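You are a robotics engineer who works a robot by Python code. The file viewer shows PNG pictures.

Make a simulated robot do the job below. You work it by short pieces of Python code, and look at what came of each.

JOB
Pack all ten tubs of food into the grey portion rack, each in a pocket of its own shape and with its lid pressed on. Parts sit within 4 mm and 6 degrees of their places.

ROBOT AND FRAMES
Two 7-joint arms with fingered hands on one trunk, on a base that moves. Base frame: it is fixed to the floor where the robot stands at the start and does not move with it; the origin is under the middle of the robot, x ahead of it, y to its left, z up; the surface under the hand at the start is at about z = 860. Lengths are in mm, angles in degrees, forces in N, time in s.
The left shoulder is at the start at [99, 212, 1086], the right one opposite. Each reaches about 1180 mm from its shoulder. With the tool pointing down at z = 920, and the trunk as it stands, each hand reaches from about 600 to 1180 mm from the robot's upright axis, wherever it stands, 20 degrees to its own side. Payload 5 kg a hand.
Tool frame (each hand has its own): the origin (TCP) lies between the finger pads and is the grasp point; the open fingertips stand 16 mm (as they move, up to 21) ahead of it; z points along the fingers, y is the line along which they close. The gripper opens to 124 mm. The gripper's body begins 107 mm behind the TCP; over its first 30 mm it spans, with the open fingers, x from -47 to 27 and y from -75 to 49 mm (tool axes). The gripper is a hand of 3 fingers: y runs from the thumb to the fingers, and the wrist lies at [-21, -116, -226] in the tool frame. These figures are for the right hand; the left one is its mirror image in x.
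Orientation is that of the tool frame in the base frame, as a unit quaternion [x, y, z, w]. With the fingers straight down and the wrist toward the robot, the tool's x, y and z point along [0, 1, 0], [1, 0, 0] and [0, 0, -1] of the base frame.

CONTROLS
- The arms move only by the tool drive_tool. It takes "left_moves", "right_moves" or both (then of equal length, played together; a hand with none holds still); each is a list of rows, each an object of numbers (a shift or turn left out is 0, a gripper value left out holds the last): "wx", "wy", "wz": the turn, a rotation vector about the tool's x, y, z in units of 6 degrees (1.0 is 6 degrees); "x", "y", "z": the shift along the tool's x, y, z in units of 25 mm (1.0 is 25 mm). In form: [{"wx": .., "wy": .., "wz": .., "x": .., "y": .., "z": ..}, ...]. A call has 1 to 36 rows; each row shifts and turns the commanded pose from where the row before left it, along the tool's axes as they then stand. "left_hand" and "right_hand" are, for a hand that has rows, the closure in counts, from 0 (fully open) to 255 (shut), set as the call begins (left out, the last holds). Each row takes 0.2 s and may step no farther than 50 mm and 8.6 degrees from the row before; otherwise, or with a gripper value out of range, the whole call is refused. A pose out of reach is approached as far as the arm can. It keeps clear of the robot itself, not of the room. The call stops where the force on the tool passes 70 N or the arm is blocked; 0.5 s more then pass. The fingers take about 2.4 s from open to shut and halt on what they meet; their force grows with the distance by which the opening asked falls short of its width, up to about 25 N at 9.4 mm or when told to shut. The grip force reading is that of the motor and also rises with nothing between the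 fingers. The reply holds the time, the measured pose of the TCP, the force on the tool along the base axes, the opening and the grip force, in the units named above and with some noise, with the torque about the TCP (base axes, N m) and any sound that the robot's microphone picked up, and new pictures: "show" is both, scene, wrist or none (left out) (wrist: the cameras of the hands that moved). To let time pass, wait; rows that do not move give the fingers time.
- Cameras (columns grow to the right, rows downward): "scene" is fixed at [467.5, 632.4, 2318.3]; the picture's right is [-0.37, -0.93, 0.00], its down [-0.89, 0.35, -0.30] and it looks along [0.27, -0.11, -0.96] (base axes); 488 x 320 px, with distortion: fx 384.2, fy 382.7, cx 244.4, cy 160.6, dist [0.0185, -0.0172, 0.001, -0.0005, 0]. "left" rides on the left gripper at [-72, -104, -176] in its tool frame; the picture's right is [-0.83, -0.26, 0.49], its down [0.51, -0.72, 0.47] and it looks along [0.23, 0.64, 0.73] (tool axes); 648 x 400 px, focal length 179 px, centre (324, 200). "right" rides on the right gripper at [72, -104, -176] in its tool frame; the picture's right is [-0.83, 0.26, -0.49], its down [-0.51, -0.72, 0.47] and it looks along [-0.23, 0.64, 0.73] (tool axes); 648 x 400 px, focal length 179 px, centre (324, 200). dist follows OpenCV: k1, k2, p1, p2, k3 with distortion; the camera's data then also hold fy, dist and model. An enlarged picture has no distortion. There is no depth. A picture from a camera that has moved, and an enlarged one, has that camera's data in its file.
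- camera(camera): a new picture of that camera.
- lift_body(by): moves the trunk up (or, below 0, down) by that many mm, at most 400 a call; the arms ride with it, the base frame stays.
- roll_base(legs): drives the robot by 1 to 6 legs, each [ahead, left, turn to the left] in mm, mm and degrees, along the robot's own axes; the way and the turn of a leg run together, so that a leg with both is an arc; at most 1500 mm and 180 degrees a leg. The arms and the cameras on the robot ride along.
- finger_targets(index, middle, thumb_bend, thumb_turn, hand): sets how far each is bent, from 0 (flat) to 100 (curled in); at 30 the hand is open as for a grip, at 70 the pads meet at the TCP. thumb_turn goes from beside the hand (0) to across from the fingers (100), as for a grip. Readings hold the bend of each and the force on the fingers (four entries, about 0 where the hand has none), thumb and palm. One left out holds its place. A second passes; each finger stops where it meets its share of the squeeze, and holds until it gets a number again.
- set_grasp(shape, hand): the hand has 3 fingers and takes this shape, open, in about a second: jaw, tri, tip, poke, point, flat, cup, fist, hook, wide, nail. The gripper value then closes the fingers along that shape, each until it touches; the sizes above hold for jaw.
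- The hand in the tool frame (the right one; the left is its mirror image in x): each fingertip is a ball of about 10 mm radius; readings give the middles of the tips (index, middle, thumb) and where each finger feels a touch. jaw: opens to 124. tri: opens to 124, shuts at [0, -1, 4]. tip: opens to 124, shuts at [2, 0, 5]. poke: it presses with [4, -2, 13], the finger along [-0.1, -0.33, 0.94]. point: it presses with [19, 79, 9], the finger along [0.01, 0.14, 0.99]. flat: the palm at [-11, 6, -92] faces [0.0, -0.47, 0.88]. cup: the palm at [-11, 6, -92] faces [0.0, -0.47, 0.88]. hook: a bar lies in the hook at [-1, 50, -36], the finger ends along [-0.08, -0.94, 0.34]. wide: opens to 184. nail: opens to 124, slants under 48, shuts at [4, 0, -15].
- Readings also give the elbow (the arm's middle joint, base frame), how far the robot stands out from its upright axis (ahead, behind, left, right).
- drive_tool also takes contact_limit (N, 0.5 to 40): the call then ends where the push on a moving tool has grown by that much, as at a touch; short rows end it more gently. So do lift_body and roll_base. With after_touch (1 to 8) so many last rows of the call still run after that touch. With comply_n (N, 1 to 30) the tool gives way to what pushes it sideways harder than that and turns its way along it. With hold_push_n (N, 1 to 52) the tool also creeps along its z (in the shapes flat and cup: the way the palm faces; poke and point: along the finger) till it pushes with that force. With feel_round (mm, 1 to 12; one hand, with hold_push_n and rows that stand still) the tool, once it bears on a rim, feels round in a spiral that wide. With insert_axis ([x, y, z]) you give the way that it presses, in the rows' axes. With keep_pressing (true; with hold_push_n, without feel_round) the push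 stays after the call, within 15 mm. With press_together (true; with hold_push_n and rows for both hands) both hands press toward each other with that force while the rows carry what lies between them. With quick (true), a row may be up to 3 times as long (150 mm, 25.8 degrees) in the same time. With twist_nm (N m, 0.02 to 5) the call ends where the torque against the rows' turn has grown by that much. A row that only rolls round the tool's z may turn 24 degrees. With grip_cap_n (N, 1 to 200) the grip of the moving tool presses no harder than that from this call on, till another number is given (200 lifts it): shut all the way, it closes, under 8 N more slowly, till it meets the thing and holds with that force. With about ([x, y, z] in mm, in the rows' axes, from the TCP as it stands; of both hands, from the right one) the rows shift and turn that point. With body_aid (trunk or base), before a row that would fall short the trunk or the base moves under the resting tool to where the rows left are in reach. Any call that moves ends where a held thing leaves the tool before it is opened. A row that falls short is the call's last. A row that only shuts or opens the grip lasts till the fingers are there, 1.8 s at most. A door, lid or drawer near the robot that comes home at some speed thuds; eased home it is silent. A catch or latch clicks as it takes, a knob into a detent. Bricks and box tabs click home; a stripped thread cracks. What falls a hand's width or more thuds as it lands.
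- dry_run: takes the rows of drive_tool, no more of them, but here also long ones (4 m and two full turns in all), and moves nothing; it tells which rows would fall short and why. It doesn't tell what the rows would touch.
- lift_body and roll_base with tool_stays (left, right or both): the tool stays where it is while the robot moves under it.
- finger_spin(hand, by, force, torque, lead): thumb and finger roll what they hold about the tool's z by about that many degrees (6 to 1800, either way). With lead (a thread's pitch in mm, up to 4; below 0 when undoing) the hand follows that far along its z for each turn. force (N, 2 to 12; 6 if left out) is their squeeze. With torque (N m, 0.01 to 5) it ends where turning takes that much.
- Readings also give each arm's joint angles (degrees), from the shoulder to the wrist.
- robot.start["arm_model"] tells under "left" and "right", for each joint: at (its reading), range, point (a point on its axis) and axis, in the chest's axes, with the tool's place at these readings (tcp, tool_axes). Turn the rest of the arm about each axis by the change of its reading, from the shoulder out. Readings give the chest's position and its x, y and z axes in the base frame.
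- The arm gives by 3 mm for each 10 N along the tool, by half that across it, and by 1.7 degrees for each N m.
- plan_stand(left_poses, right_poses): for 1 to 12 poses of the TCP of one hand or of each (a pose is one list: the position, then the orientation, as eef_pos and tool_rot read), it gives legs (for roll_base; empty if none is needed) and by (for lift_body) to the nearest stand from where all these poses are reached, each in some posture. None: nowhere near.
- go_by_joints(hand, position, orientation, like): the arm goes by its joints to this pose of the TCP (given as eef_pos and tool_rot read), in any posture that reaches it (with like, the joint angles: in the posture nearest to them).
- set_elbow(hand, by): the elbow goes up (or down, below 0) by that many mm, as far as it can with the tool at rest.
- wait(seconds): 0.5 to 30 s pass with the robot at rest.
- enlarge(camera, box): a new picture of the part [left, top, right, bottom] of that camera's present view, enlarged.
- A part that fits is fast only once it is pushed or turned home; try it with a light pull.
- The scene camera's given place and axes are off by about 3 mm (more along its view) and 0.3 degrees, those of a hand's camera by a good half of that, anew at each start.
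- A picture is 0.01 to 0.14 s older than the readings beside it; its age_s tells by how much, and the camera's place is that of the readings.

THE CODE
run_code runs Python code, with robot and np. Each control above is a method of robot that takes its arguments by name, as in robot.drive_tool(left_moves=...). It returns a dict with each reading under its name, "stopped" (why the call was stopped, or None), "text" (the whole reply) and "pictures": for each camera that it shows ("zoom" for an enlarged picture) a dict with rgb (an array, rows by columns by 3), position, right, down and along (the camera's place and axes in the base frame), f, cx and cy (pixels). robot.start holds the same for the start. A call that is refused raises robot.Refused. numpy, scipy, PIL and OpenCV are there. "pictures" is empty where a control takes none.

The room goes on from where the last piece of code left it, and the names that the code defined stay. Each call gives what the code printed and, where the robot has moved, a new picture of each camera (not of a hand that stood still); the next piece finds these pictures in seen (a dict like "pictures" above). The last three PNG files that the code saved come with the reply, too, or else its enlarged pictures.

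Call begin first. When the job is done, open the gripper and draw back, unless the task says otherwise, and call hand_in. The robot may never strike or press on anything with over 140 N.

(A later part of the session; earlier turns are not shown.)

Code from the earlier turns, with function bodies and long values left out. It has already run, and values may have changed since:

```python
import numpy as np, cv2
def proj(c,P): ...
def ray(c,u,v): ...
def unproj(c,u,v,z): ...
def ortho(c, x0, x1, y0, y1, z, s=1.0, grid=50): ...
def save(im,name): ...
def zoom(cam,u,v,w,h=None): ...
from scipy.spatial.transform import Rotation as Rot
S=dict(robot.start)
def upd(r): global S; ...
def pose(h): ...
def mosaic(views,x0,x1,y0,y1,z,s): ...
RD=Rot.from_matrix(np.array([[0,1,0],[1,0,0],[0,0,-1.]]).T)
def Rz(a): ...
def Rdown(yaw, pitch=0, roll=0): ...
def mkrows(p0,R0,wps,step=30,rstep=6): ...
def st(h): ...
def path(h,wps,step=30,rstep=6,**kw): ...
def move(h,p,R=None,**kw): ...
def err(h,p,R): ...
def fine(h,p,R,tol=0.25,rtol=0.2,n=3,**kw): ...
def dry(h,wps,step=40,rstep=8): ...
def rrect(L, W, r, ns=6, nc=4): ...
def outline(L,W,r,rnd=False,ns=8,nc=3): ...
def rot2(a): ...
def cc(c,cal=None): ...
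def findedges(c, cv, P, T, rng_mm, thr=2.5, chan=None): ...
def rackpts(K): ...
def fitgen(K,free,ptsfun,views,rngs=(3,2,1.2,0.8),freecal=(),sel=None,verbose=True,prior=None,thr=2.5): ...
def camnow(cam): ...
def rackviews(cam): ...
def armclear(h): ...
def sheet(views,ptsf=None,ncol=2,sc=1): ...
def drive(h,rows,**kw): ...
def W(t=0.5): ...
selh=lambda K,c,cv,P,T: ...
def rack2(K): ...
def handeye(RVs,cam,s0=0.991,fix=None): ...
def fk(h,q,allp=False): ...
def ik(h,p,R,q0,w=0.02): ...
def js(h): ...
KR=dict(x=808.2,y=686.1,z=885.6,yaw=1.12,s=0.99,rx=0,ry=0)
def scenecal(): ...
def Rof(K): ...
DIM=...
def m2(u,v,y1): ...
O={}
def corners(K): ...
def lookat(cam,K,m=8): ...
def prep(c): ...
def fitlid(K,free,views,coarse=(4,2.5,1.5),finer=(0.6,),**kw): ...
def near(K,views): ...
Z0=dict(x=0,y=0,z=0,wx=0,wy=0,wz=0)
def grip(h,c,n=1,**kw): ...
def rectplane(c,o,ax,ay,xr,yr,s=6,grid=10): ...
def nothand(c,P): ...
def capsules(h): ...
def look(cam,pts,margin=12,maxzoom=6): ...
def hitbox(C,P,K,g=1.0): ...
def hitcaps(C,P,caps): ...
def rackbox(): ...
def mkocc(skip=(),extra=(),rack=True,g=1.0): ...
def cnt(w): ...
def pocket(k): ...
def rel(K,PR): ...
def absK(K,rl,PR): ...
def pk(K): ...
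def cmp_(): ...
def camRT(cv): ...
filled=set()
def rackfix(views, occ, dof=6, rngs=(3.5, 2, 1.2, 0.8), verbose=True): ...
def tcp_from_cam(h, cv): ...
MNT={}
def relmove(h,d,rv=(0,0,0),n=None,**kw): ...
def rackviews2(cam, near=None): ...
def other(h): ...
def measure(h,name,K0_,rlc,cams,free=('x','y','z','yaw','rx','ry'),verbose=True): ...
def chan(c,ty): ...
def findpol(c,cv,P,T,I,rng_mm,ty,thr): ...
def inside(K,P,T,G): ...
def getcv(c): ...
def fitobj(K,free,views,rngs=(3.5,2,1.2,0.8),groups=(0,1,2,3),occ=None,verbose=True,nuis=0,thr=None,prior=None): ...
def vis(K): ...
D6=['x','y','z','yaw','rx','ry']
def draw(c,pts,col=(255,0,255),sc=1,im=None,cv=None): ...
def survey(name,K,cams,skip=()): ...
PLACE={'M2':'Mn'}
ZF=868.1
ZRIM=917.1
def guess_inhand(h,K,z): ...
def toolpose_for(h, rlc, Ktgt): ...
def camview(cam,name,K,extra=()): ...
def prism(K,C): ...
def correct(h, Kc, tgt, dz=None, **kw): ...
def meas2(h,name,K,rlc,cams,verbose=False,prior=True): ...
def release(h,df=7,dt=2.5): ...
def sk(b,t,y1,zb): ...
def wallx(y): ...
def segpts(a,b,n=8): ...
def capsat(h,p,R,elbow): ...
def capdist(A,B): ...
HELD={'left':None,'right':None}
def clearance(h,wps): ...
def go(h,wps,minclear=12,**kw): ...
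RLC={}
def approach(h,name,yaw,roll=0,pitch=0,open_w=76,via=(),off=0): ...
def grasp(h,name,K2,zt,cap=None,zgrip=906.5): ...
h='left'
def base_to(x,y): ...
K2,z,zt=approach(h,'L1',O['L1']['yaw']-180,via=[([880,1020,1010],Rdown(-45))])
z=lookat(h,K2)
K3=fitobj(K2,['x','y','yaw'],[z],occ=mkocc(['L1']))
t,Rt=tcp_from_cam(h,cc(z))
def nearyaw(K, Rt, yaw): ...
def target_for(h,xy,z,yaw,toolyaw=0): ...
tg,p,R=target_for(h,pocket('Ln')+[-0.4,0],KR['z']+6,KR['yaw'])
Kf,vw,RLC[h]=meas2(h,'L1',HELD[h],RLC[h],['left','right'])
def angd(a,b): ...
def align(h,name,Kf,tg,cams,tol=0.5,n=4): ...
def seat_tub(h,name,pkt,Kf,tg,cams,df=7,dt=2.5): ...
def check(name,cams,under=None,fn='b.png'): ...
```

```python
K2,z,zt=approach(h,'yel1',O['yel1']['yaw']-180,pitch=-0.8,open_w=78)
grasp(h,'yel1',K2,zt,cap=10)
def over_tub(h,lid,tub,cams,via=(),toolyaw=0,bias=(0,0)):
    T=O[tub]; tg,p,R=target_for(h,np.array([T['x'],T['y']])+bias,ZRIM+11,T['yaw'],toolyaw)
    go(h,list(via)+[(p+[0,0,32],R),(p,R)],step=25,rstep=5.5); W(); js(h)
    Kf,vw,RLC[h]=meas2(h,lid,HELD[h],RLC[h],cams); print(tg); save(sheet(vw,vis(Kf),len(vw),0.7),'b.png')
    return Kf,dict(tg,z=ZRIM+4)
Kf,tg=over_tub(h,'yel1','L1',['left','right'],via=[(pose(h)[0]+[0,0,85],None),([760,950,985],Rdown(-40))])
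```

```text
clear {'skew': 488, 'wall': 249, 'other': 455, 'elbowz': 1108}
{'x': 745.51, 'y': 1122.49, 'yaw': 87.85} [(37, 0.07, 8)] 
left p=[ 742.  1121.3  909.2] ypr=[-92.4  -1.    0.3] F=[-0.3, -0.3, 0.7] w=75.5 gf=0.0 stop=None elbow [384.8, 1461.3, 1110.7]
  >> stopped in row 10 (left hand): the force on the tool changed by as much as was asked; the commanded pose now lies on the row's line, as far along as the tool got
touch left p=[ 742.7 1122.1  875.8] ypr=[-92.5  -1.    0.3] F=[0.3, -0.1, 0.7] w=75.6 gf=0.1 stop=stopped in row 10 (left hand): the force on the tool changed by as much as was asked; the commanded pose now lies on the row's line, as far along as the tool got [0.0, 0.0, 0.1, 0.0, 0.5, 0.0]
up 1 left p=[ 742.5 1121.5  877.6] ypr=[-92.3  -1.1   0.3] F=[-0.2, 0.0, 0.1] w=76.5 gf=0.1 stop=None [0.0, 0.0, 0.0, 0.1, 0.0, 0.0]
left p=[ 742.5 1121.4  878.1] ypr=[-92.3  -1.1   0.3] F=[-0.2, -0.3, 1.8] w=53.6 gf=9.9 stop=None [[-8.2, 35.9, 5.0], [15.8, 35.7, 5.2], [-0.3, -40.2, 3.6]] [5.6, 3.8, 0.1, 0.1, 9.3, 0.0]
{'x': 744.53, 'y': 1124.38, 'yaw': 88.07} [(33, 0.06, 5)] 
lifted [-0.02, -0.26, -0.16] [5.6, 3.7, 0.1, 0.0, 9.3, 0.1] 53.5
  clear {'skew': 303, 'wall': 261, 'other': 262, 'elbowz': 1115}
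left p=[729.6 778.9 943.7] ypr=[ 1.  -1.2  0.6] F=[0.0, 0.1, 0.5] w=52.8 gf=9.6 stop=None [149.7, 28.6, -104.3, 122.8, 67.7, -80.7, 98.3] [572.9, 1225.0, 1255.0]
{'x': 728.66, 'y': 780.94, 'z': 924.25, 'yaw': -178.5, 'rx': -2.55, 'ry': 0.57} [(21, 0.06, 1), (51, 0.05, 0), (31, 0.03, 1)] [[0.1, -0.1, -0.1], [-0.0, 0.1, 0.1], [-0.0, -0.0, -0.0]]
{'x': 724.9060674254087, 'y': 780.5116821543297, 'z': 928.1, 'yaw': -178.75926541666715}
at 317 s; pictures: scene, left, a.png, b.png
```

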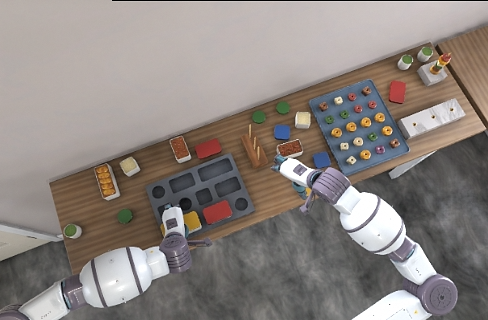

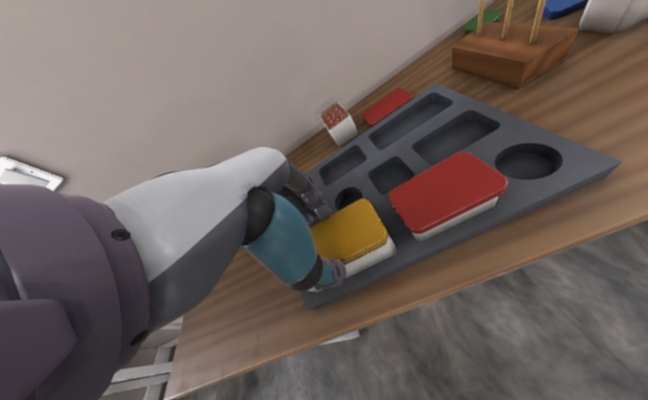

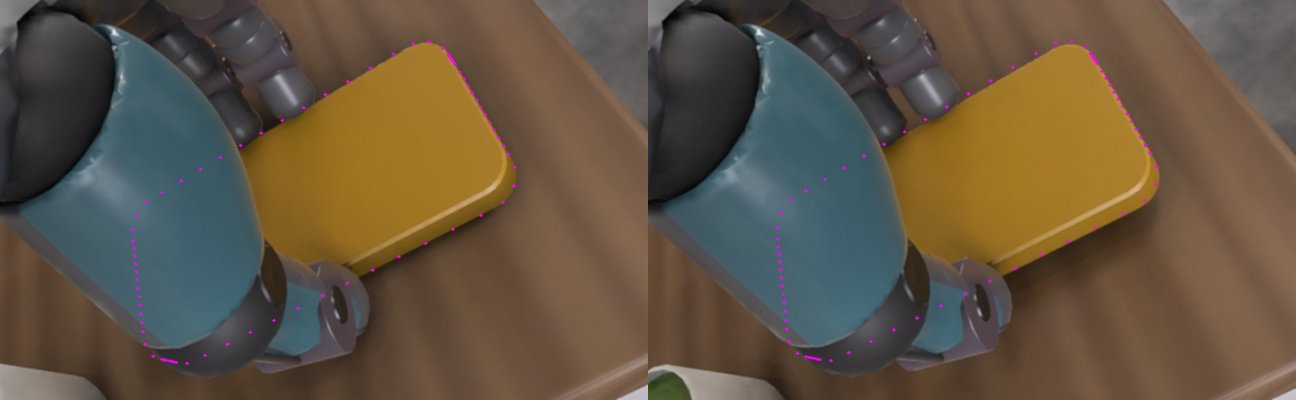

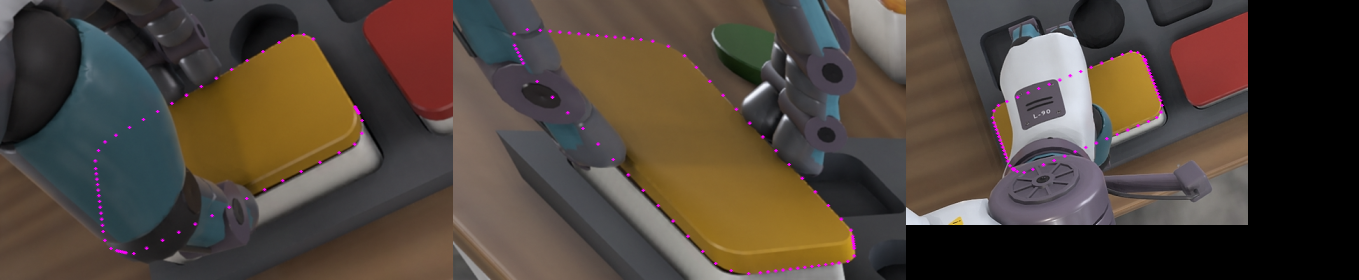

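```python
def snap_lid(h,lid,tub,Kf,tg,cams,df=8,dt=2.5,tol=0.55):
    Kf=align(h,lid,Kf,tg,cams,tol=tol); z0=pose(h)[0][2]; need=Kf['z']-908.3; heard=''
    r=relmove(h,[0,0,-need-5],step=1,contact_limit=4); heard+=r['text']; W(); print('down',round(z0-pose(h)[0][2],1),'of',round(need,1),st(h),S[h+'_mean force'])
    Kf,vw,RLC[h]=meas2(h,lid,Kf,RLC[h],cams); save(sheet(vw,vis(Kf),len(vw),0.7),'a.png')
    sn='snap' in heard+S['text']; print('snap',sn)
    return Kf,sn
def finish_lid(h,lid,Kf,df=8,dt=2.5):
    release(h,df,dt); HELD[h]=None; relmove(h,[0,0,30],step=6); O[lid]=dict(Kf)
Kf,sn=snap_lid(h,'yel1','L1',Kf,tg,['left','right'])
```

```text
{'x': 725.05, 'y': 780.74, 'z': 921.1, 'yaw': -178.53, 'rx': -0.2, 'ry': -0.18} [(21, 0.05, 0), (51, 0.05, 0), (33, 0.07, 0)] [[-0.2, 0.3, -0.0], [0.0, -0.3, -0.0], [0.2, -0.0, 0.0]]
aligned 0.27 0.28 0.2
  >> stopped in row 10 (left hand): the force on the tool changed by as much as was asked; the commanded pose now lies on the row's line, as far along as the tool got
down 6.7 of 12.8 left p=[725.8 777.6 935.1] ypr=[ 1.  -0.6 -2.1] F=[-0.5, -0.4, 2.2] w=45.0 gf=10.7 stop=None [-0.55, -0.31, 1.9]
{'x': 727.95, 'y': 780.66, 'z': 912.25, 'yaw': -178.37, 'rx': -0.03, 'ry': -10.67} [(21, 0.05, 0), (50, 0.04, 0), (31, 0.07, 0)] [[-0.1, 0.2, 0.1], [0.0, -0.3, -0.1], [0.1, 0.1, 0.0]]
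snap False
at 322 s; pictures: scene, left, a.png
```

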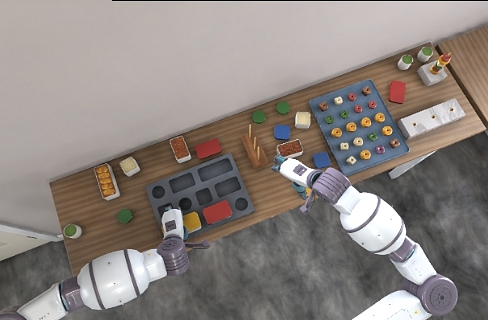

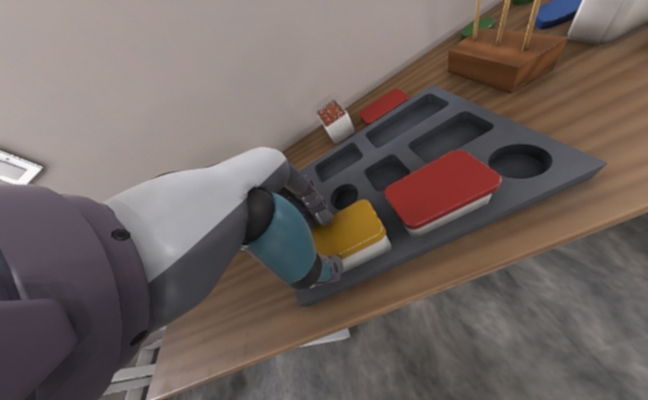

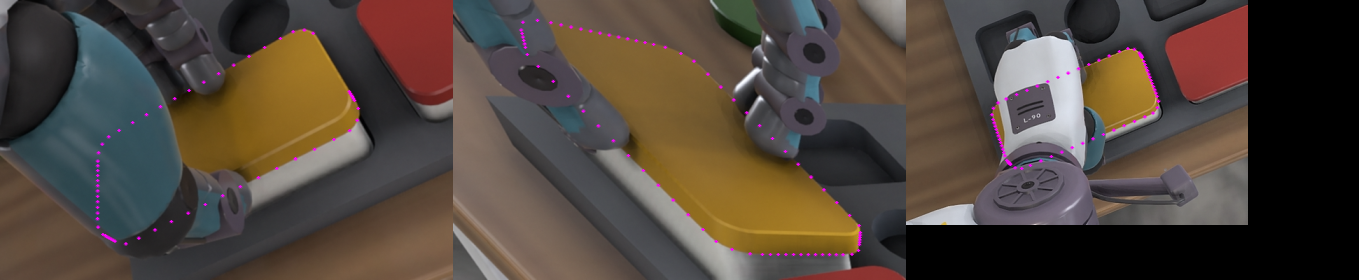

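```python
print(S[h+'_fingertips'],S[h+'_finger forces'])
relmove(h,[0,0,1.5]); release(h,14,6); HELD[h]=None; relmove(h,[0,0,25],step=6); W()
O['yel1']=dict(Kf); vw=survey('yel1',Kf,['left','right','scene'])
K=fitobj(Kf,D6,vw,occ=mkocc(['yel1','L1']),groups=(0,1,3),nuis=0.7,rngs=(4,2.5,1.2,0.8)); O['yel1']=K
Kt=fitobj(O['L1'],['x','y','yaw'],vw,occ=mkocc(['L1'],g=0.3),groups=(0,2,3))
save(sheet(vw,vis(K),2),'a.png')
```

```text
[[-7.7, 27.4, 4.6], [15.4, 34.5, 6.2], [0.4, -32.7, 2.9]] [2.1, 5.8, 0.0, 0.0, 7.6, 0.0]
rel 77.2 [[-9.1, 46.9, 4.9], [15.6, 53.4, 5.8], [3.4, -45.0, 3.0]] [0.0, 0.1, 0.0, 0.0, 0.0, 0.1] [-0.1, 0.8, -0.9]
{'x': 727.75, 'y': 780.64, 'z': 912.2, 'yaw': -178.72, 'rx': 0.02, 'ry': -10.28} [(24, 0.04, 0), (62, 0.07, 0), (33, 0.06, 0)] [[-0.2, 0.2, -0.0], [0.0, -0.3, -0.0], [0.2, 0.1, 0.1]]
{'x': 725.65, 'y': 780.24, 'yaw': -178.77} [(4, 0.01, 0)]
at 325 s; pictures: scene, left, a.png
```

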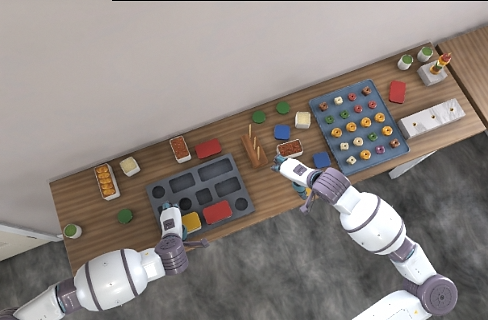

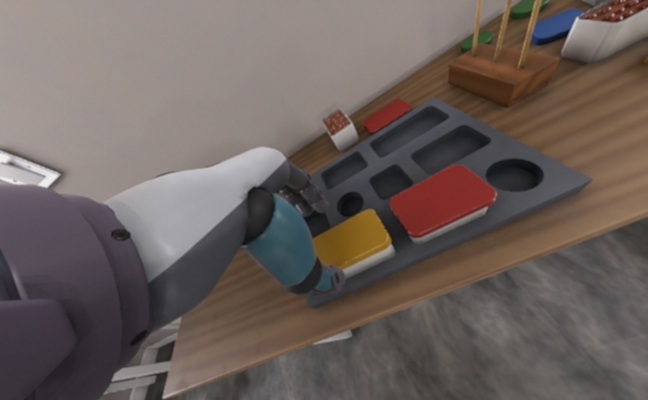

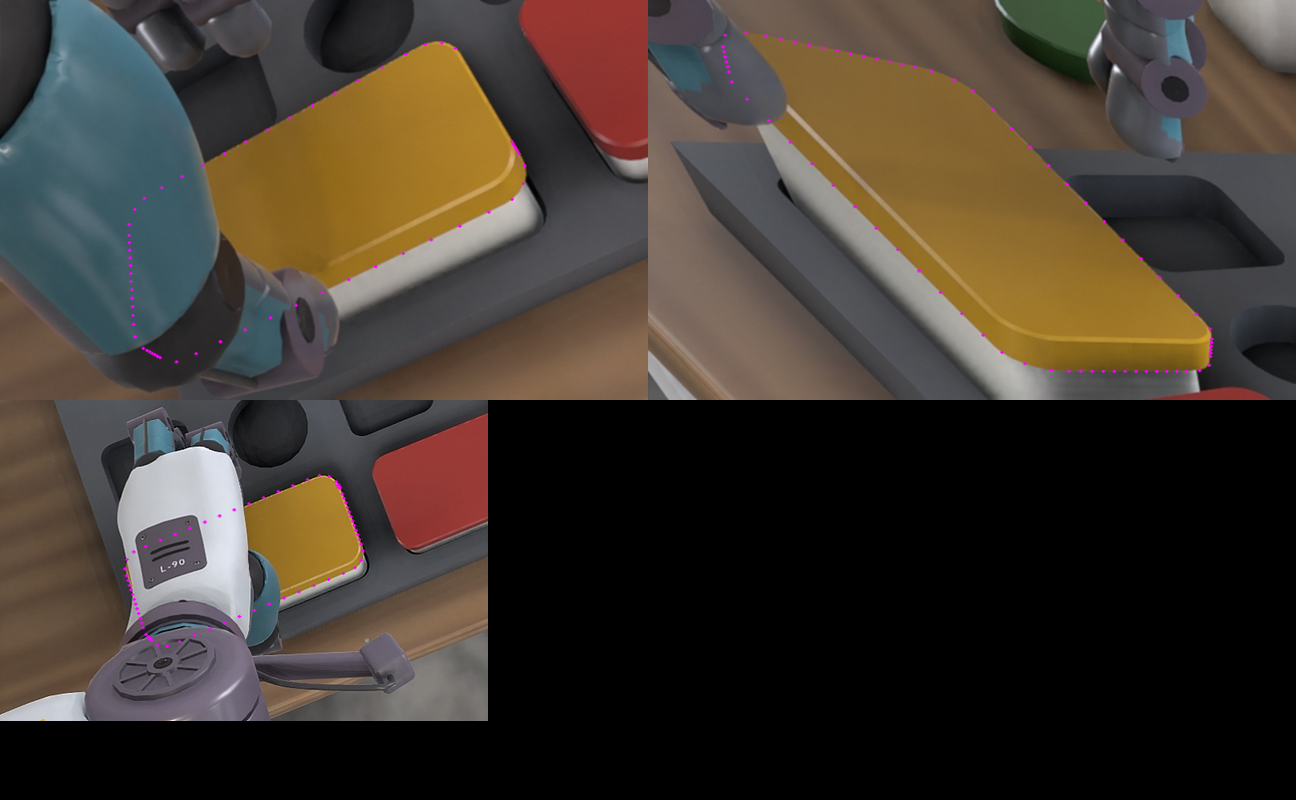

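```python
grip(h,cnt(82)); W(); print(S[h+'_fingertips'])
up=Rof(K).apply([0,0,1.]); R=Rdown(1.2,10.3); c=np.array([K['x'],K['y'],K['z']])+up*10.5+R.apply([-1.5,0,0])
go(h,[(c+up*28,R)]); W()
vs=rackviews2(h); rackfix(vs,mkocc([],[],False,3),verbose=False); t,Rt=tcp_from_cam(h,vs[0]['cv']); print(t,c+up*28)
r=relmove(h,c-t,step=3,contact_limit=3); print(st(h))
assert not r['stopped']
grip(h,255,1,grip_cap_n=9); W(); print(st(h),S[h+'_fingertips'],S[h+'_finger forces'])
vs=rackviews2(h); rackfix(vs,mkocc([],[],False,3),verbose=False); RLC[h]=rel(K,camRT(vs[0]['cv'])); HELD[h]=K
Kf,vw,RLC[h]=meas2(h,'yel1',K,RLC[h],['left','right']); save(sheet(vw,vis(Kf),3,0.7),'a.png')
```

```text
[[-9.1, 51.4, 5.3], [15.6, 51.2, 5.1], [0.3, -51.7, 2.8]]
  clear {'skew': 325, 'wall': 268, 'other': 271, 'elbowz': 1241}
[734.9768089  780.36075167 950.58493855] [734.64976064 779.3087218  950.07947288]
left p=[730.4 778.3 922.5] ypr=[ 0.8 10.4 -0.3] F=[-0.1, -0.5, -0.3] w=82.1 gf=0.0 stop=None
left p=[730.2 778.4 922.6] ypr=[ 0.8 10.4 -0.3] F=[0.0, 0.4, 0.5] w=53.6 gf=8.6 stop=None [[-9.4, 35.5, 4.2], [15.8, 35.0, 5.1], [0.4, -41.2, 3.3]] [5.5, 3.2, 0.0, 0.0, 8.7, 0.0]
{'x': 726.07, 'y': 780.59, 'z': 912.71, 'yaw': -178.92, 'rx': 0.15, 'ry': -9.92} [(32, 0.04, 0), (48, 0.04, 0), (22, 0.08, 0)] [[0.1, 0.3, 0.0], [-0.1, -0.1, -0.0], [-0.0, -0.2, -0.0]]
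at 332 s; pictures: scene, left, a.png
```

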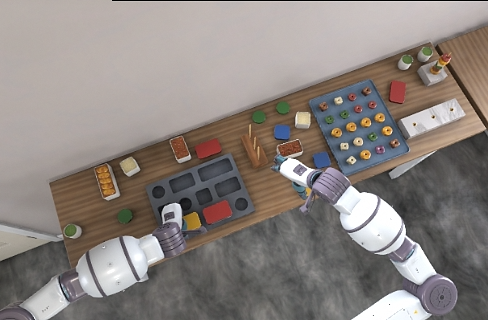

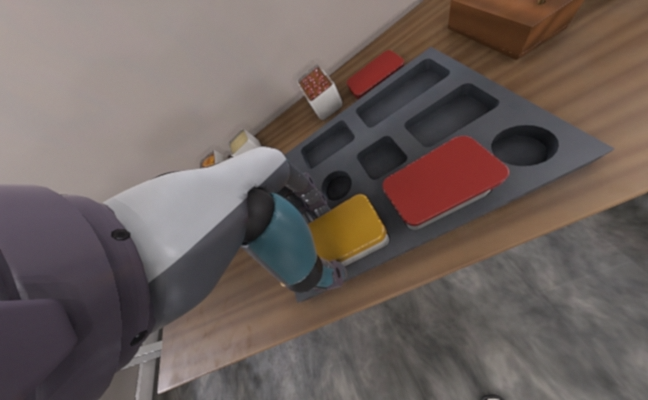

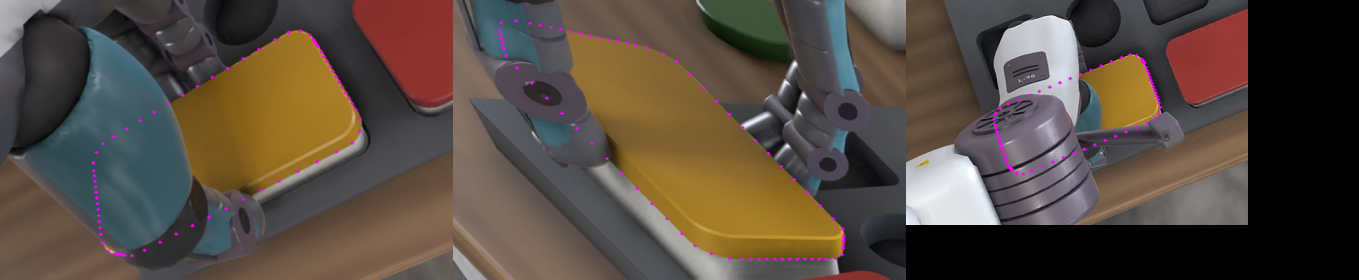

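```python
correct(h,Kf,dict(x=725.5,y=780.5,z=ZRIM+13,yaw=Kf['yaw']),step=3,rstep=1.5); print(st(h),S[h+'_mean force'])
Kf,vw,RLC[h]=meas2(h,'yel1',Kf,RLC[h],['left','right'])
def tub_under(tub,lid,Kf,vw):
    T=O[tub]; Kt=fitobj(T,['x','y']+([] if T['rnd'] else ['yaw']),vw,occ=mkocc([tub,lid],[Kf],g=0.5),groups=(0,2,3),rngs=(1.6,0.8),prior={'x':(T['x'],0.3),'y':(T['y'],0.3)})
    return Kt
Kt=tub_under('L1','yel1',Kf,vw); O['L1']=Kt
tg=dict(x=Kt['x'],y=Kt['y'],z=ZRIM+4,yaw=Kt['yaw'])
Kf,sn=snap_lid(h,'yel1','L1',Kf,tg,['left','right'])
```

```text
left p=[728.  777.7 940.2] ypr=[ 0.8  0.6 -0.1] F=[0.2, -0.4, -0.1] w=53.5 gf=9.2 stop=None [0.23, -0.15, -0.47]
{'x': 725.22, 'y': 780.24, 'z': 930.53, 'yaw': -178.8, 'rx': -0.05, 'ry': 0.51} [(32, 0.03, 0), (52, 0.04, 0), (30, 0.05, 0)] [[-0.1, 0.0, -0.1], [0.1, -0.1, 0.1], [-0.0, 0.0, 0.0]]
{'x': 725.22, 'y': 779.73, 'yaw': -179.06} [(18, 0.04, 0)] 
aligned 0.51 0.3 0.51
  >> heard: snap | stopped in row 25 (left hand): the force on the tool changed by as much as was asked; the commanded pose now lies on the row's line, as far along as the tool got
down 22.3 of 22.2 left p=[728.1 778.9 917.9] ypr=[ 0.8  0.7 -0.1] F=[1.2, 0.1, 2.4] w=53.4 gf=9.0 stop=None [1.0, -0.53, 1.2]
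{'x': 725.42, 'y': 780.71, 'z': 908.34, 'yaw': -178.77, 'rx': 0.05, 'ry': -0.2} [(31, 0.06, 0), (52, 0.05, 0), (30, 0.1, 1)] [[-0.1, 0.2, 0.0], [0.1, -0.3, -0.1], [-0.0, 0.0, 0.0]]
snap True
at 341 s; pictures: scene, left, a.png
```

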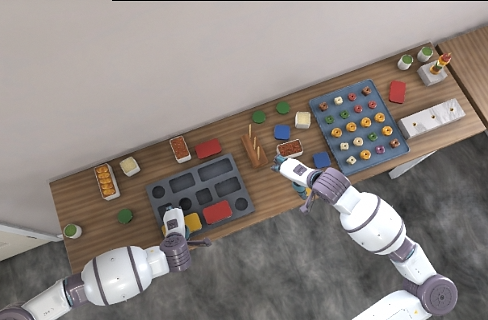

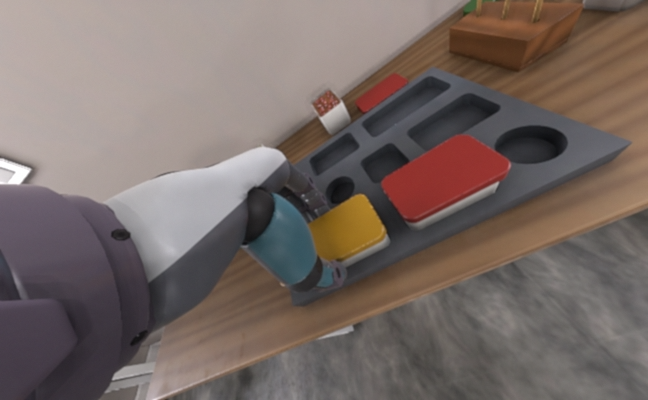

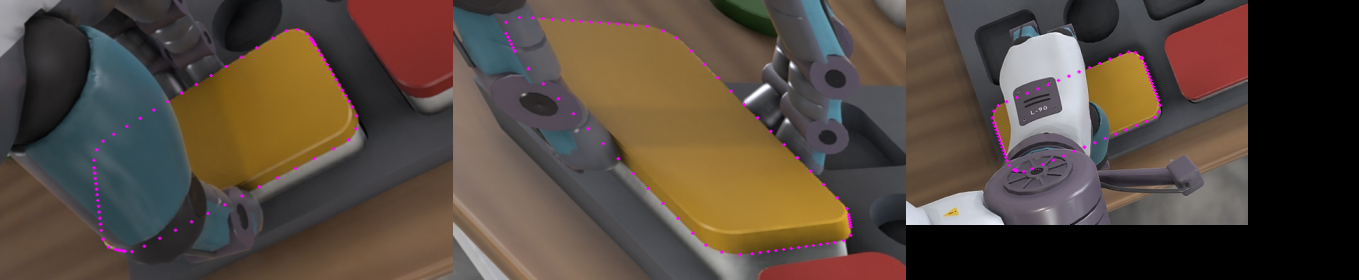

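```python
relmove(h,[-1.5,0,0]); finish_lid(h,'yel1',Kf,7,6); LID={'red1':'M2','yel1':'L1'}
go(h,[([745,800,1000],Rdown(0)),([760,930,1000],None)]); W()
check('yel1',['left','right','scene'],'L1'); O['L1'].update(x=O['yel1']['x'],y=O['yel1']['y'])
go('right',[([730,270,1000],Rdown(15))])
K2,z,zt=approach(h,'R1',-25,open_w=72)
grasp(h,'R1',K2,zt,cap=10)
```

```text
rel 78.6 [[-8.7, 44.9, 4.4], [15.8, 45.4, 4.9], [1.7, -47.5, 3.9]] [0.0, 0.0, 0.0, 0.0, 0.0, 0.0] [-1.1, -0.3, -1.0]
  clear {'skew': 341, 'wall': 251, 'other': 275, 'elbowz': 1235}
{'x': 723.47, 'y': 780.34, 'z': 908.51, 'yaw': -178.96, 'rx': 0.12, 'ry': -0.34} [(71, 0.05, 0), (71, 0.08, 0), (71, 0.17, 10)] [[0.1, 0.1, -0.3], [-0.1, -0.3, -0.1], [-0.1, 0.1, 0.4]]
yel1 in Ln off [-1.05  0.85] top 920.56
  clear {'skew': 73, 'wall': 268, 'other': 441, 'elbowz': 1097}
  clear {'skew': 501, 'wall': 146, 'other': 542, 'elbowz': 1141}
{'x': 860.47, 'y': 1158.45} [(57, 0.06, 7)] 
left p=[ 862.  1155.8  946.3] ypr=[-24.9   0.1   0.2] F=[-0.8, 0.6, 0.6] w=72.5 gf=0.1 stop=None elbow [385.7, 1456.9, 1144.4]
left p=[ 859.3 1156.2  907.1] ypr=[-25.    0.1   0.1] F=[0.8, 0.1, 0.2] w=39.2 gf=9.8 stop=None [[-7.8, 27.7, 4.7], [16.2, 27.0, 5.0], [0.2, -33.3, 2.5]] [6.6, 3.0, 0.0, 0.0, 8.9, 0.0]
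{'x': 858.53, 'y': 1160.69} [(41, 0.08, 1)] 
lifted [0.27, 0.32, -0.93] [6.5, 3.0, 0.0, 0.1, 8.8, 0.0] 39.2
at 359 s; pictures: scene, right, left, b.png, a.png
```

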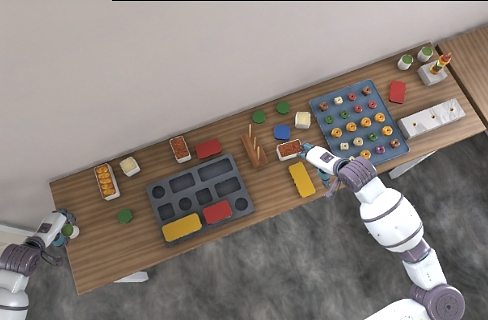

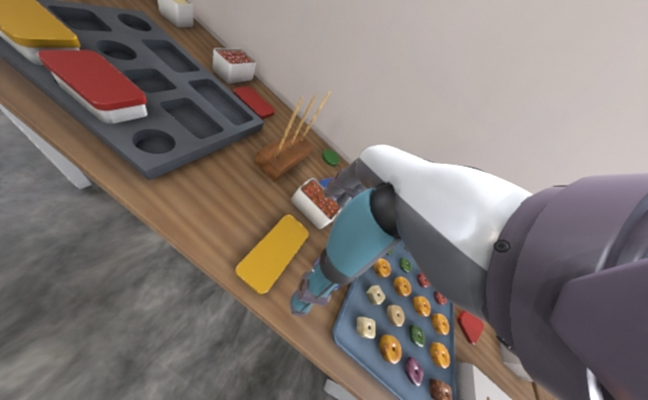

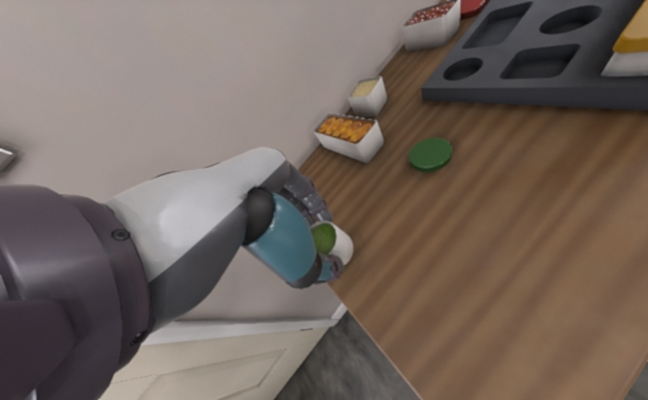

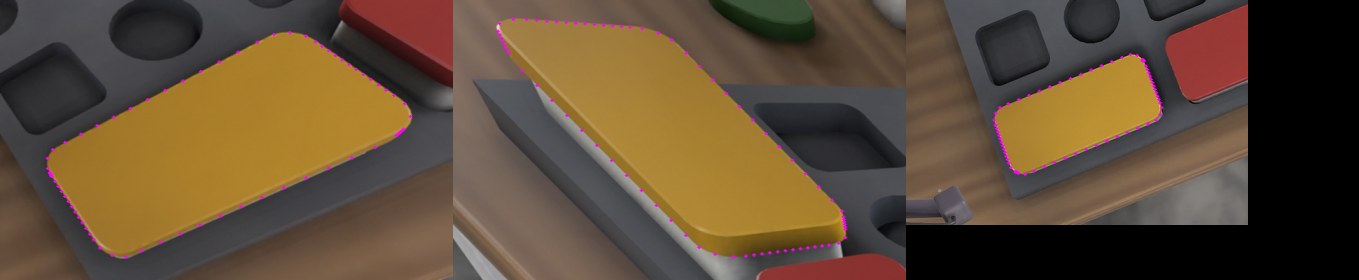

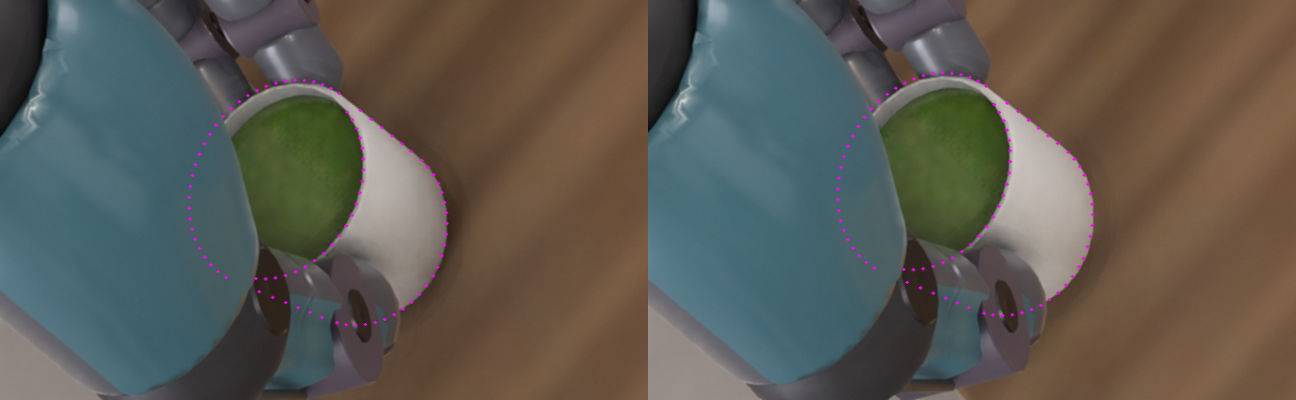

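```python
def over_pocket(h,name,pkt,cams,via=(),toolyaw=0,bias=(-0.4,0)):
    tg,p,R=target_for(h,pocket(pkt)+bias,KR['z']+7,KR['yaw'],toolyaw)
    go(h,list(via)+[(np.r_[p[:2],1000],R),(p+[0,0,30],R)],step=24,rstep=5.5)
    r=move(h,p,R,step=6,contact_limit=3); W(); js(h)
    if r['stopped']: raise RuntimeError('touch')
    Kf,vw,RLC[h]=meas2(h,name,HELD[h],RLC[h],cams); print(tg); save(sheet(vw,vis(Kf),len(vw),0.7),'a.png')
    return Kf,tg
Kf,tg=over_pocket(h,'R1','Rn',['left','right'],via=[(pose(h)[0]+[0,0,72],None),([780,850,1000],Rdown(-10))],toolyaw=-5)
seat_tub(h,'R1','Rn',Kf,tg,['left','right'],df=7,dt=4)
go(h,[([735,560,1000],Rdown(0)),([760,720,1000],None)]); W()
check('R1',['left','right','scene'])
```

```text
clear {'skew': 122, 'wall': 157, 'other': 126, 'elbowz': 1146}
left p=[730.  545.5 939. ] ypr=[-5.1  0.   0. ] F=[-0.6, 1.3, -0.6] w=38.1 gf=9.6 stop=None [145.0, 2.3, -99.0, 100.8, 70.0, -81.3, 96.9] [625.0, 1014.2, 1236.2]
{'x': 730.09, 'y': 552.09, 'z': 891.43, 'rx': 0.48, 'ry': 0.28} [(43, 0.15, 2), (66, 0.12, 0)] [[-0.0, 0.3, 0.3], [0.0, -0.3, -0.3], [0.0, 0.0, 0.0]]
{'x': 728.5787991087994, 'y': 548.5058403644413, 'z': 892.6, 'yaw': 20.0}
{'x': 727.77, 'y': 548.55, 'z': 892.76, 'rx': 0.43, 'ry': 0.33} [(41, 0.13, 2), (63, 0.11, 0)] [[-0.1, 0.3, 0.2], [0.1, -0.3, -0.2], [0.0, 0.0, 0.0]]
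{'x': 728.8, 'y': 548.23, 'z': 892.15, 'rx': -0.09, 'ry': -0.21} [(42, 0.13, 2), (65, 0.11, 1)] [[-0.1, 0.3, 0.2], [0.1, -0.3, -0.2], [0.0, 0.0, 0.0]]
aligned 0.35 0.0 0.21
  >> stopped in row 15 (left hand): the force on the tool changed by as much as was asked; the commanded pose now lies on the row's line, as far along as the tool got
down 24.5 of 24.1 left p=[730.9 543.1 914.8] ypr=[-5.1 -0.7 -0.3] F=[0.0, -0.5, 0.0] w=37.6 gf=9.5 stop=None [-0.29, -0.06, 1.11]
force [-0.29, -0.06, 1.11]
rel 58.5 [[-7.5, 34.5, 5.0], [15.2, 39.4, 4.7], [2.1, -36.5, 3.6]] [0.1, 0.1, 0.0, 0.1, 0.1, 0.0] [0.0, -0.4, 0.6]
  clear {'skew': 124, 'wall': 258, 'other': 131, 'elbowz': 1253}
{'x': 728.66, 'y': 548.4, 'z': 867.29, 'rx': -0.16, 'ry': 0.58} [(61, 0.08, 1), (61, 0.08, 0), (61, 0.04, 0)] [[0.1, 0.3, 0.1], [-0.1, -0.5, -0.2], [0.0, 0.2, 0.1]]
R1 in Rn off [-0.32 -0.11] top 916.29
at 380 s; pictures: scene, left, a.png, b.png
```

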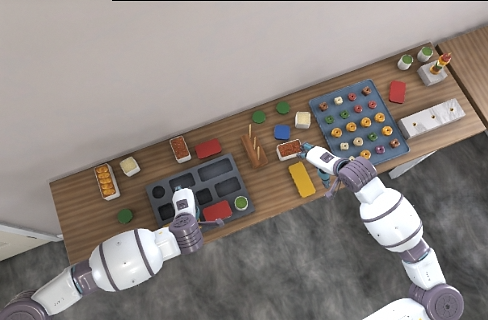

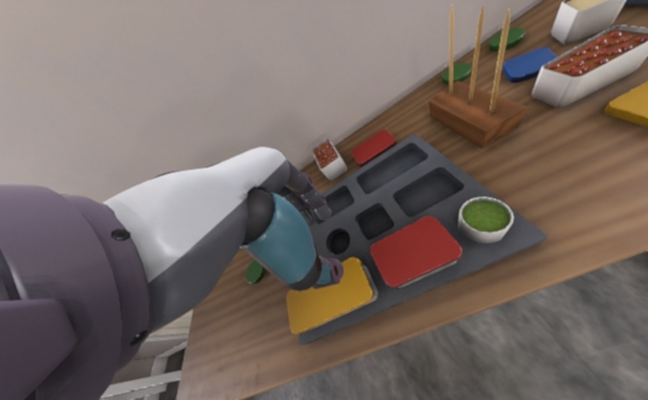

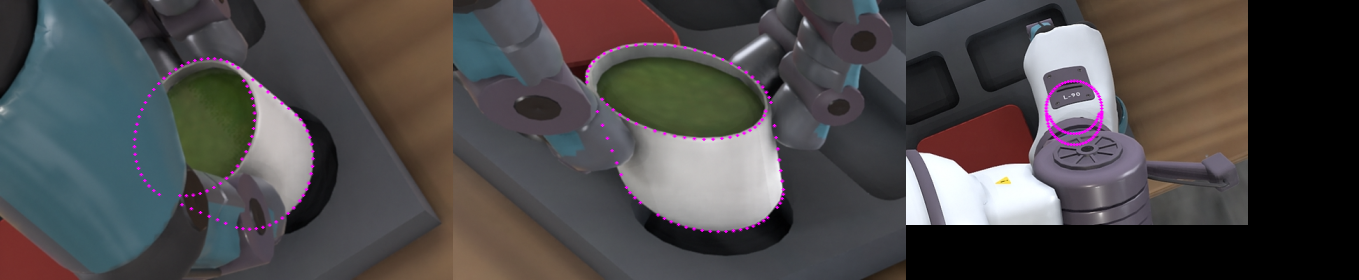

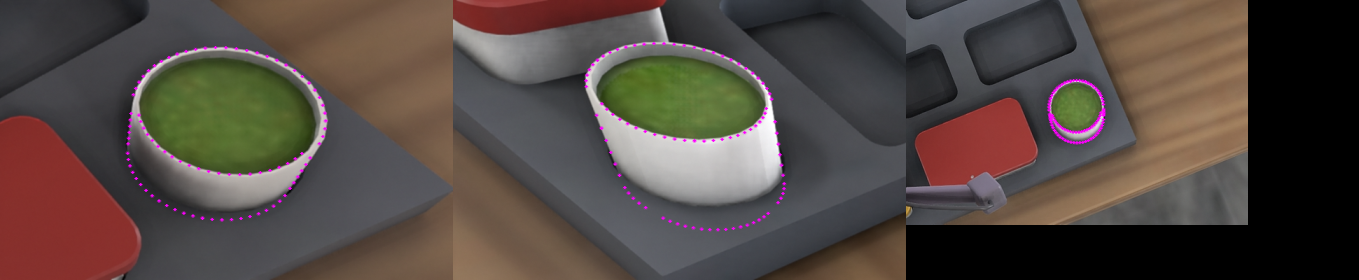

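```python
vw=survey('R1',O['R1'],['left','right','scene'])
Kr=fitobj(dict(O['R1'],rx=0,ry=0),['x','y','z','W','t'],vw,occ=mkocc(['R1']),groups=(0,2,3),nuis=0.7)
def grasp_lid(h,name,K2,zt,cap=8,push=2.5,pre=7):
    r=relmove(h,[0,0,884-zt],step=6,contact_limit=3)
    if r['stopped']: raise RuntimeError('early touch '+st(h))
    r=relmove(h,[0,0,-5.5],step=2,contact_limit=2)
    grip(h,cnt(K2['W']+pre),1,grip_cap_n=3); W(); print('pre',S[h+'_fingertips'],S[h+'_finger forces'],pose(h)[0])
    r=relmove(h,[0,0,-8],step=1,contact_limit=2); print('touch',st(h),S[h+'_finger forces'])
    if not r['stopped'] or pose(h)[0][2]>878.5: raise RuntimeError('odd touch')
    drive(h,[dict(Z0)]*4,hold_push_n=push); print('push',st(h),S[h+'_finger forces'])
    drive(h,[dict(Z0)]*6,hand=255,grip_cap_n=cap,hold_push_n=push); W(); print(st(h),S[h+'_fingertips'],S[h+'_finger forces'])
    za=lookat(h,K2); Ka=fitobj(guess_inhand(h,K2,za),['x','y']+([] if K2['rnd'] else ['yaw']),[za],occ=mkocc([name]),rngs=(4,2.5,1.2,0.8))
    RLC[h]=rel(Ka,camRT(cc(za))); HELD[h]=Ka
    relmove(h,[0,0,24],step=6); W(); print('lifted',S[h+'_mean force'],S[h+'_finger forces'],S[h+'_grip_width'],S[h+'_fingertips'])
    zb=lookat(h,absK(Ka,RLC[h],camRT(cc(camnow(h))))); Kb=absK(Ka,RLC[h],camRT(cc(zb)))
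    O[name]=dict(O[name],x=0,y=0,z=-500)
    save(np.hstack([sheet([za],vis(Ka),1),sheet([zb],vis(Kb),1)]),'a.png')
def inhand(h):
    Rc=Rot.from_matrix(MNT[h][1].T); p=MNT[h][0]+Rc.apply(RLC[h][0]); n=(Rc*RLC[h][1]).apply([0,0,-1]); return p.round(1),np.degrees(n[:2]).round(1)
K2,z,zt=approach(h,'grn1',-10,pitch=-0.5,open_w=74)
grasp_lid(h,'grn1',K2,zt); print(inhand(h))
```

```text
{'x': 728.87, 'y': 548.81, 'z': 867.73, 'W': 47.82, 't': 1.87} [(61, 0.07, 0), (61, 0.12, 0), (62, 0.07, 0)] [[0.1, 0.2, -0.0], [-0.2, -0.2, 0.1], [0.0, 0.0, -0.1]]
  clear {'skew': 303, 'wall': 157, 'other': 334, 'elbowz': 1163}
{'x': 849.65, 'y': 969.87} [(36, 0.18, 9)] 
left p=[849.7 968.8 906.5] ypr=[-9.8 -0.6 -0. ] F=[-0.1, 0.3, -0.4] w=71.5 gf=0.1 stop=None elbow [491.8, 1378.0, 1163.1]
pre [[-8.0, 40.7, 4.5], [16.3, 40.8, 4.3], [0.5, -41.2, 2.4]] [0.0, 0.0, 0.0, 0.0, 0.1, 0.0] [848.5 967.9 878.3]
  >> stopped in row 5 (left hand): the force on the tool changed by as much as was asked; the commanded pose now lies on the row's line, as far along as the tool got
touch left p=[849.3 969.2 876.9] ypr=[-9.8 -0.5  0. ] F=[-0.2, -0.1, 0.8] w=61.5 gf=0.1 stop=stopped in row 5 (left hand): the force on the tool changed by as much as was asked; the commanded pose now lies on the row's line, as far along as the tool got [0.0, 0.1, 0.0, 0.0, 0.4, 0.1]
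push left p=[849.3 969.3 877.1] ypr=[-10.   -0.3   0. ] F=[1.3, -0.5, 3.8] w=61.5 gf=0.0 stop=None [0.0, 0.0, 0.0, 0.1, 3.5, 0.1]
left p=[849.  969.3 877.1] ypr=[-10.   -0.3   0. ] F=[-0.5, 1.4, 2.3] w=43.1 gf=8.8 stop=None [[-9.2, 30.5, 5.7], [15.8, 29.9, 5.1], [-1.4, -37.9, 3.6]] [5.7, 2.1, 0.1, 0.1, 9.3, 0.1]
{'x': 845.54, 'y': 973.21} [(28, 0.11, 4)] 
lifted [-0.05, -0.36, -0.36] [5.5, 2.5, 0.0, 0.1, 7.6, 0.0] 43.0 [[-9.2, 30.5, 5.7], [15.8, 29.9, 5.1], [0.0, -35.8, 4.2]]
(array([ 3.4, -3.8, 15.8]), array([ 0. , -0.5]))
at 395 s; pictures: scene, left, a.png
```

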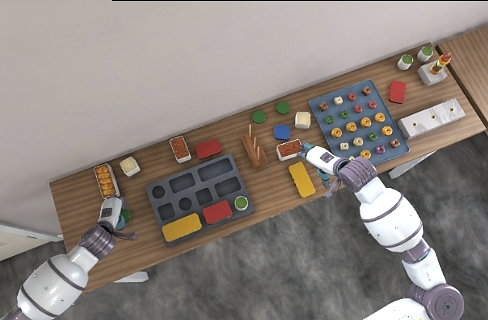

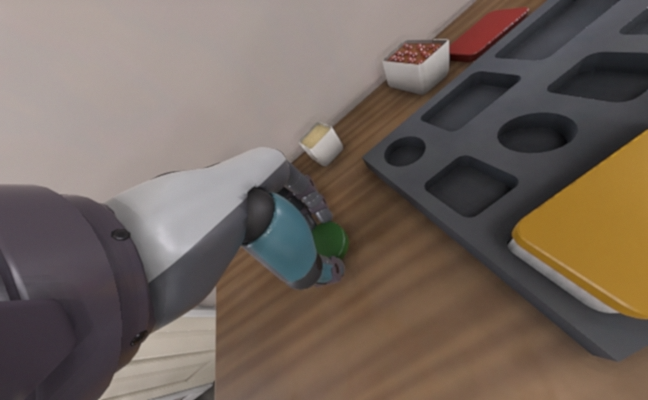

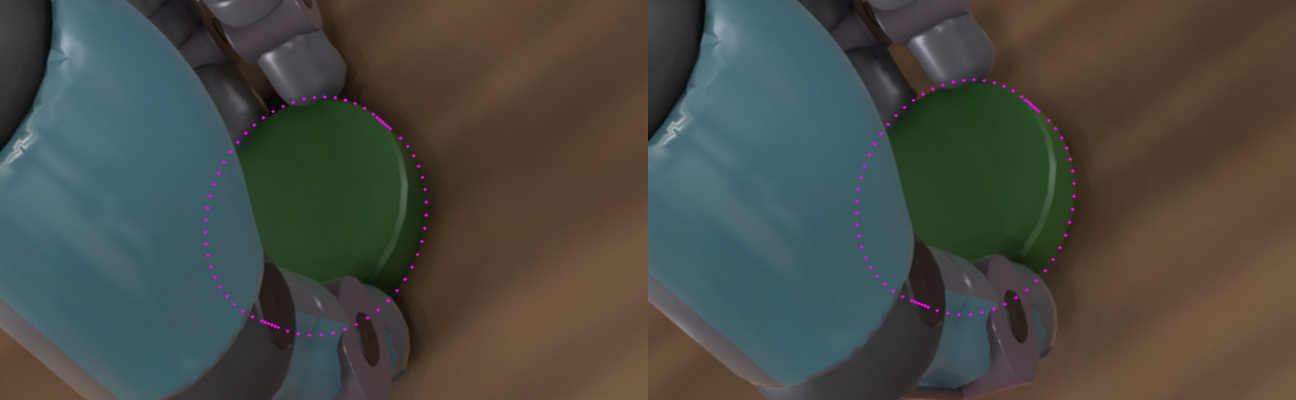

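```python
O['R1']=dict(Kr,W=47.9)
Kf,tg=over_tub(h,'grn1','R1',['left','right'],via=[(pose(h)[0]+[0,0,80],None)],toolyaw=-5); print(inhand(h),S[h+'_grip_width'])
vw=measure(h,'grn1',Kf,RLC[h],['left','right'],verbose=False)[1]
Kq=fitobj(Kf,['x','y','z','rx','ry','W'],vw,occ=mkocc(['grn1'],g=0.3),nuis=0.7)
```

```text
clear {'skew': 120, 'wall': 171, 'other': 128, 'elbowz': 1166}
left p=[733.7 543.7 944. ] ypr=[-4.9 -0.5 -0.3] F=[0.8, 0.5, -0.3] w=43.7 gf=7.7 stop=None [144.2, 2.7, -97.0, 100.8, 68.9, -83.1, 96.4] [626.6, 1015.3, 1225.8]
{'x': 731.44, 'y': 549.01, 'z': 926.59, 'rx': -0.83, 'ry': 0.08} [(28, 0.11, 1), (36, 0.06, 0)] [[-0.0, 0.3, 0.1], [0.0, -0.3, -0.1], [0.0, 0.0, 0.0]]
{'x': 728.8724036911146, 'y': 548.8067056352523, 'z': 928.1, 'yaw': 5.0}
(array([ 3.8, -3.3, 17.3]), array([-0.7, -0.7])) 43.7
{'x': 730.82, 'y': 548.14, 'z': 927.8, 'rx': -0.21, 'ry': -0.08, 'W': 53.56} [(29, 0.07, 1), (37, 0.04, 0)] [[0.0, 0.1, 0.1], [-0.0, -0.0, -0.1]]
at 401 s; pictures: scene, left, b.png
```

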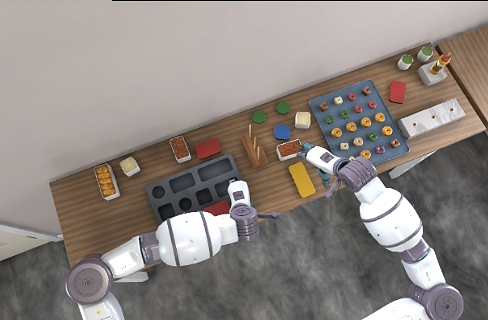

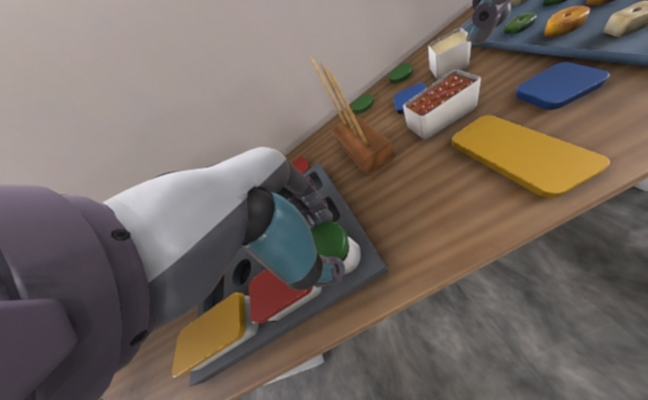

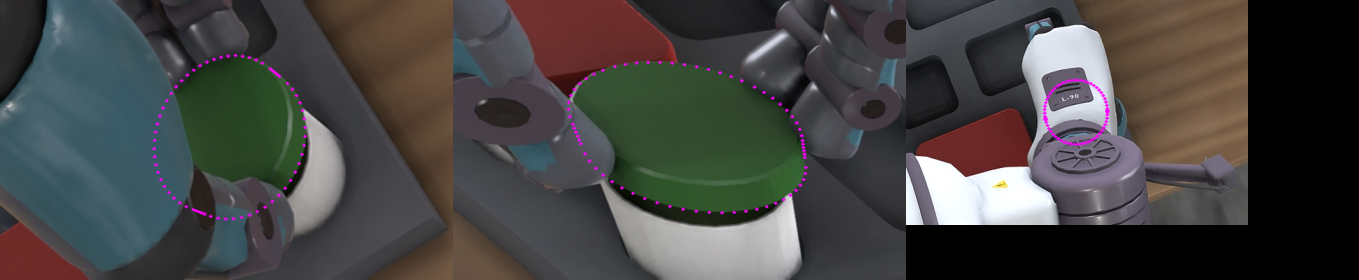

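```python
DIM['lR'].update(W=53.7,L=53.7); DIM['tR'].update(W=47.7,L=47.7,t=1.8)
for k in O:
    if O[k].get('ty') in('lR','tR'): O[k].update({a:DIM[O[k]['ty']][a] for a in('W','L')})
Kf.update(W=53.7,L=53.7); HELD[h].update(W=53.7,L=53.7)
Kf,vw,RLC[h]=meas2(h,'grn1',Kf,RLC[h],['left','right'])
Kf,sn=snap_lid(h,'grn1','R1',Kf,tg,['left','right'])
```

```text
{'x': 730.9, 'y': 548.3, 'z': 927.57, 'rx': -0.33, 'ry': -0.05} [(29, 0.09, 1), (36, 0.05, 0)] [[0.1, 0.1, 0.1], [-0.1, -0.1, -0.1], [0.0, 0.0, 0.0]]
{'x': 729.36, 'y': 548.8, 'z': 920.94, 'rx': -0.21, 'ry': -0.08} [(28, 0.14, 1), (37, 0.05, 0)] [[0.0, 0.1, 0.2], [-0.0, -0.1, -0.2], [0.0, 0.0, 0.0]]
aligned 0.49 0.0 0.21
  >> heard: snap | stopped in row 16 (left hand): the force on the tool changed by as much as was asked; the commanded pose now lies on the row's line, as far along as the tool got
down 13.1 of 12.6 left p=[732.  546.3 924.1] ypr=[-4.3 -0.6  0.3] F=[0.1, -0.5, 2.0] w=43.8 gf=7.8 stop=None [-0.01, -0.25, 1.69]
{'x': 729.72, 'y': 549.3, 'z': 908.61, 'rx': -0.51, 'ry': 0.08} [(28, 0.11, 1), (37, 0.06, 0)] [[-0.1, 0.1, 0.1], [0.1, -0.1, -0.1], [0.0, 0.0, 0.0]]
snap True
at 406 s; pictures: scene, left, a.png
```

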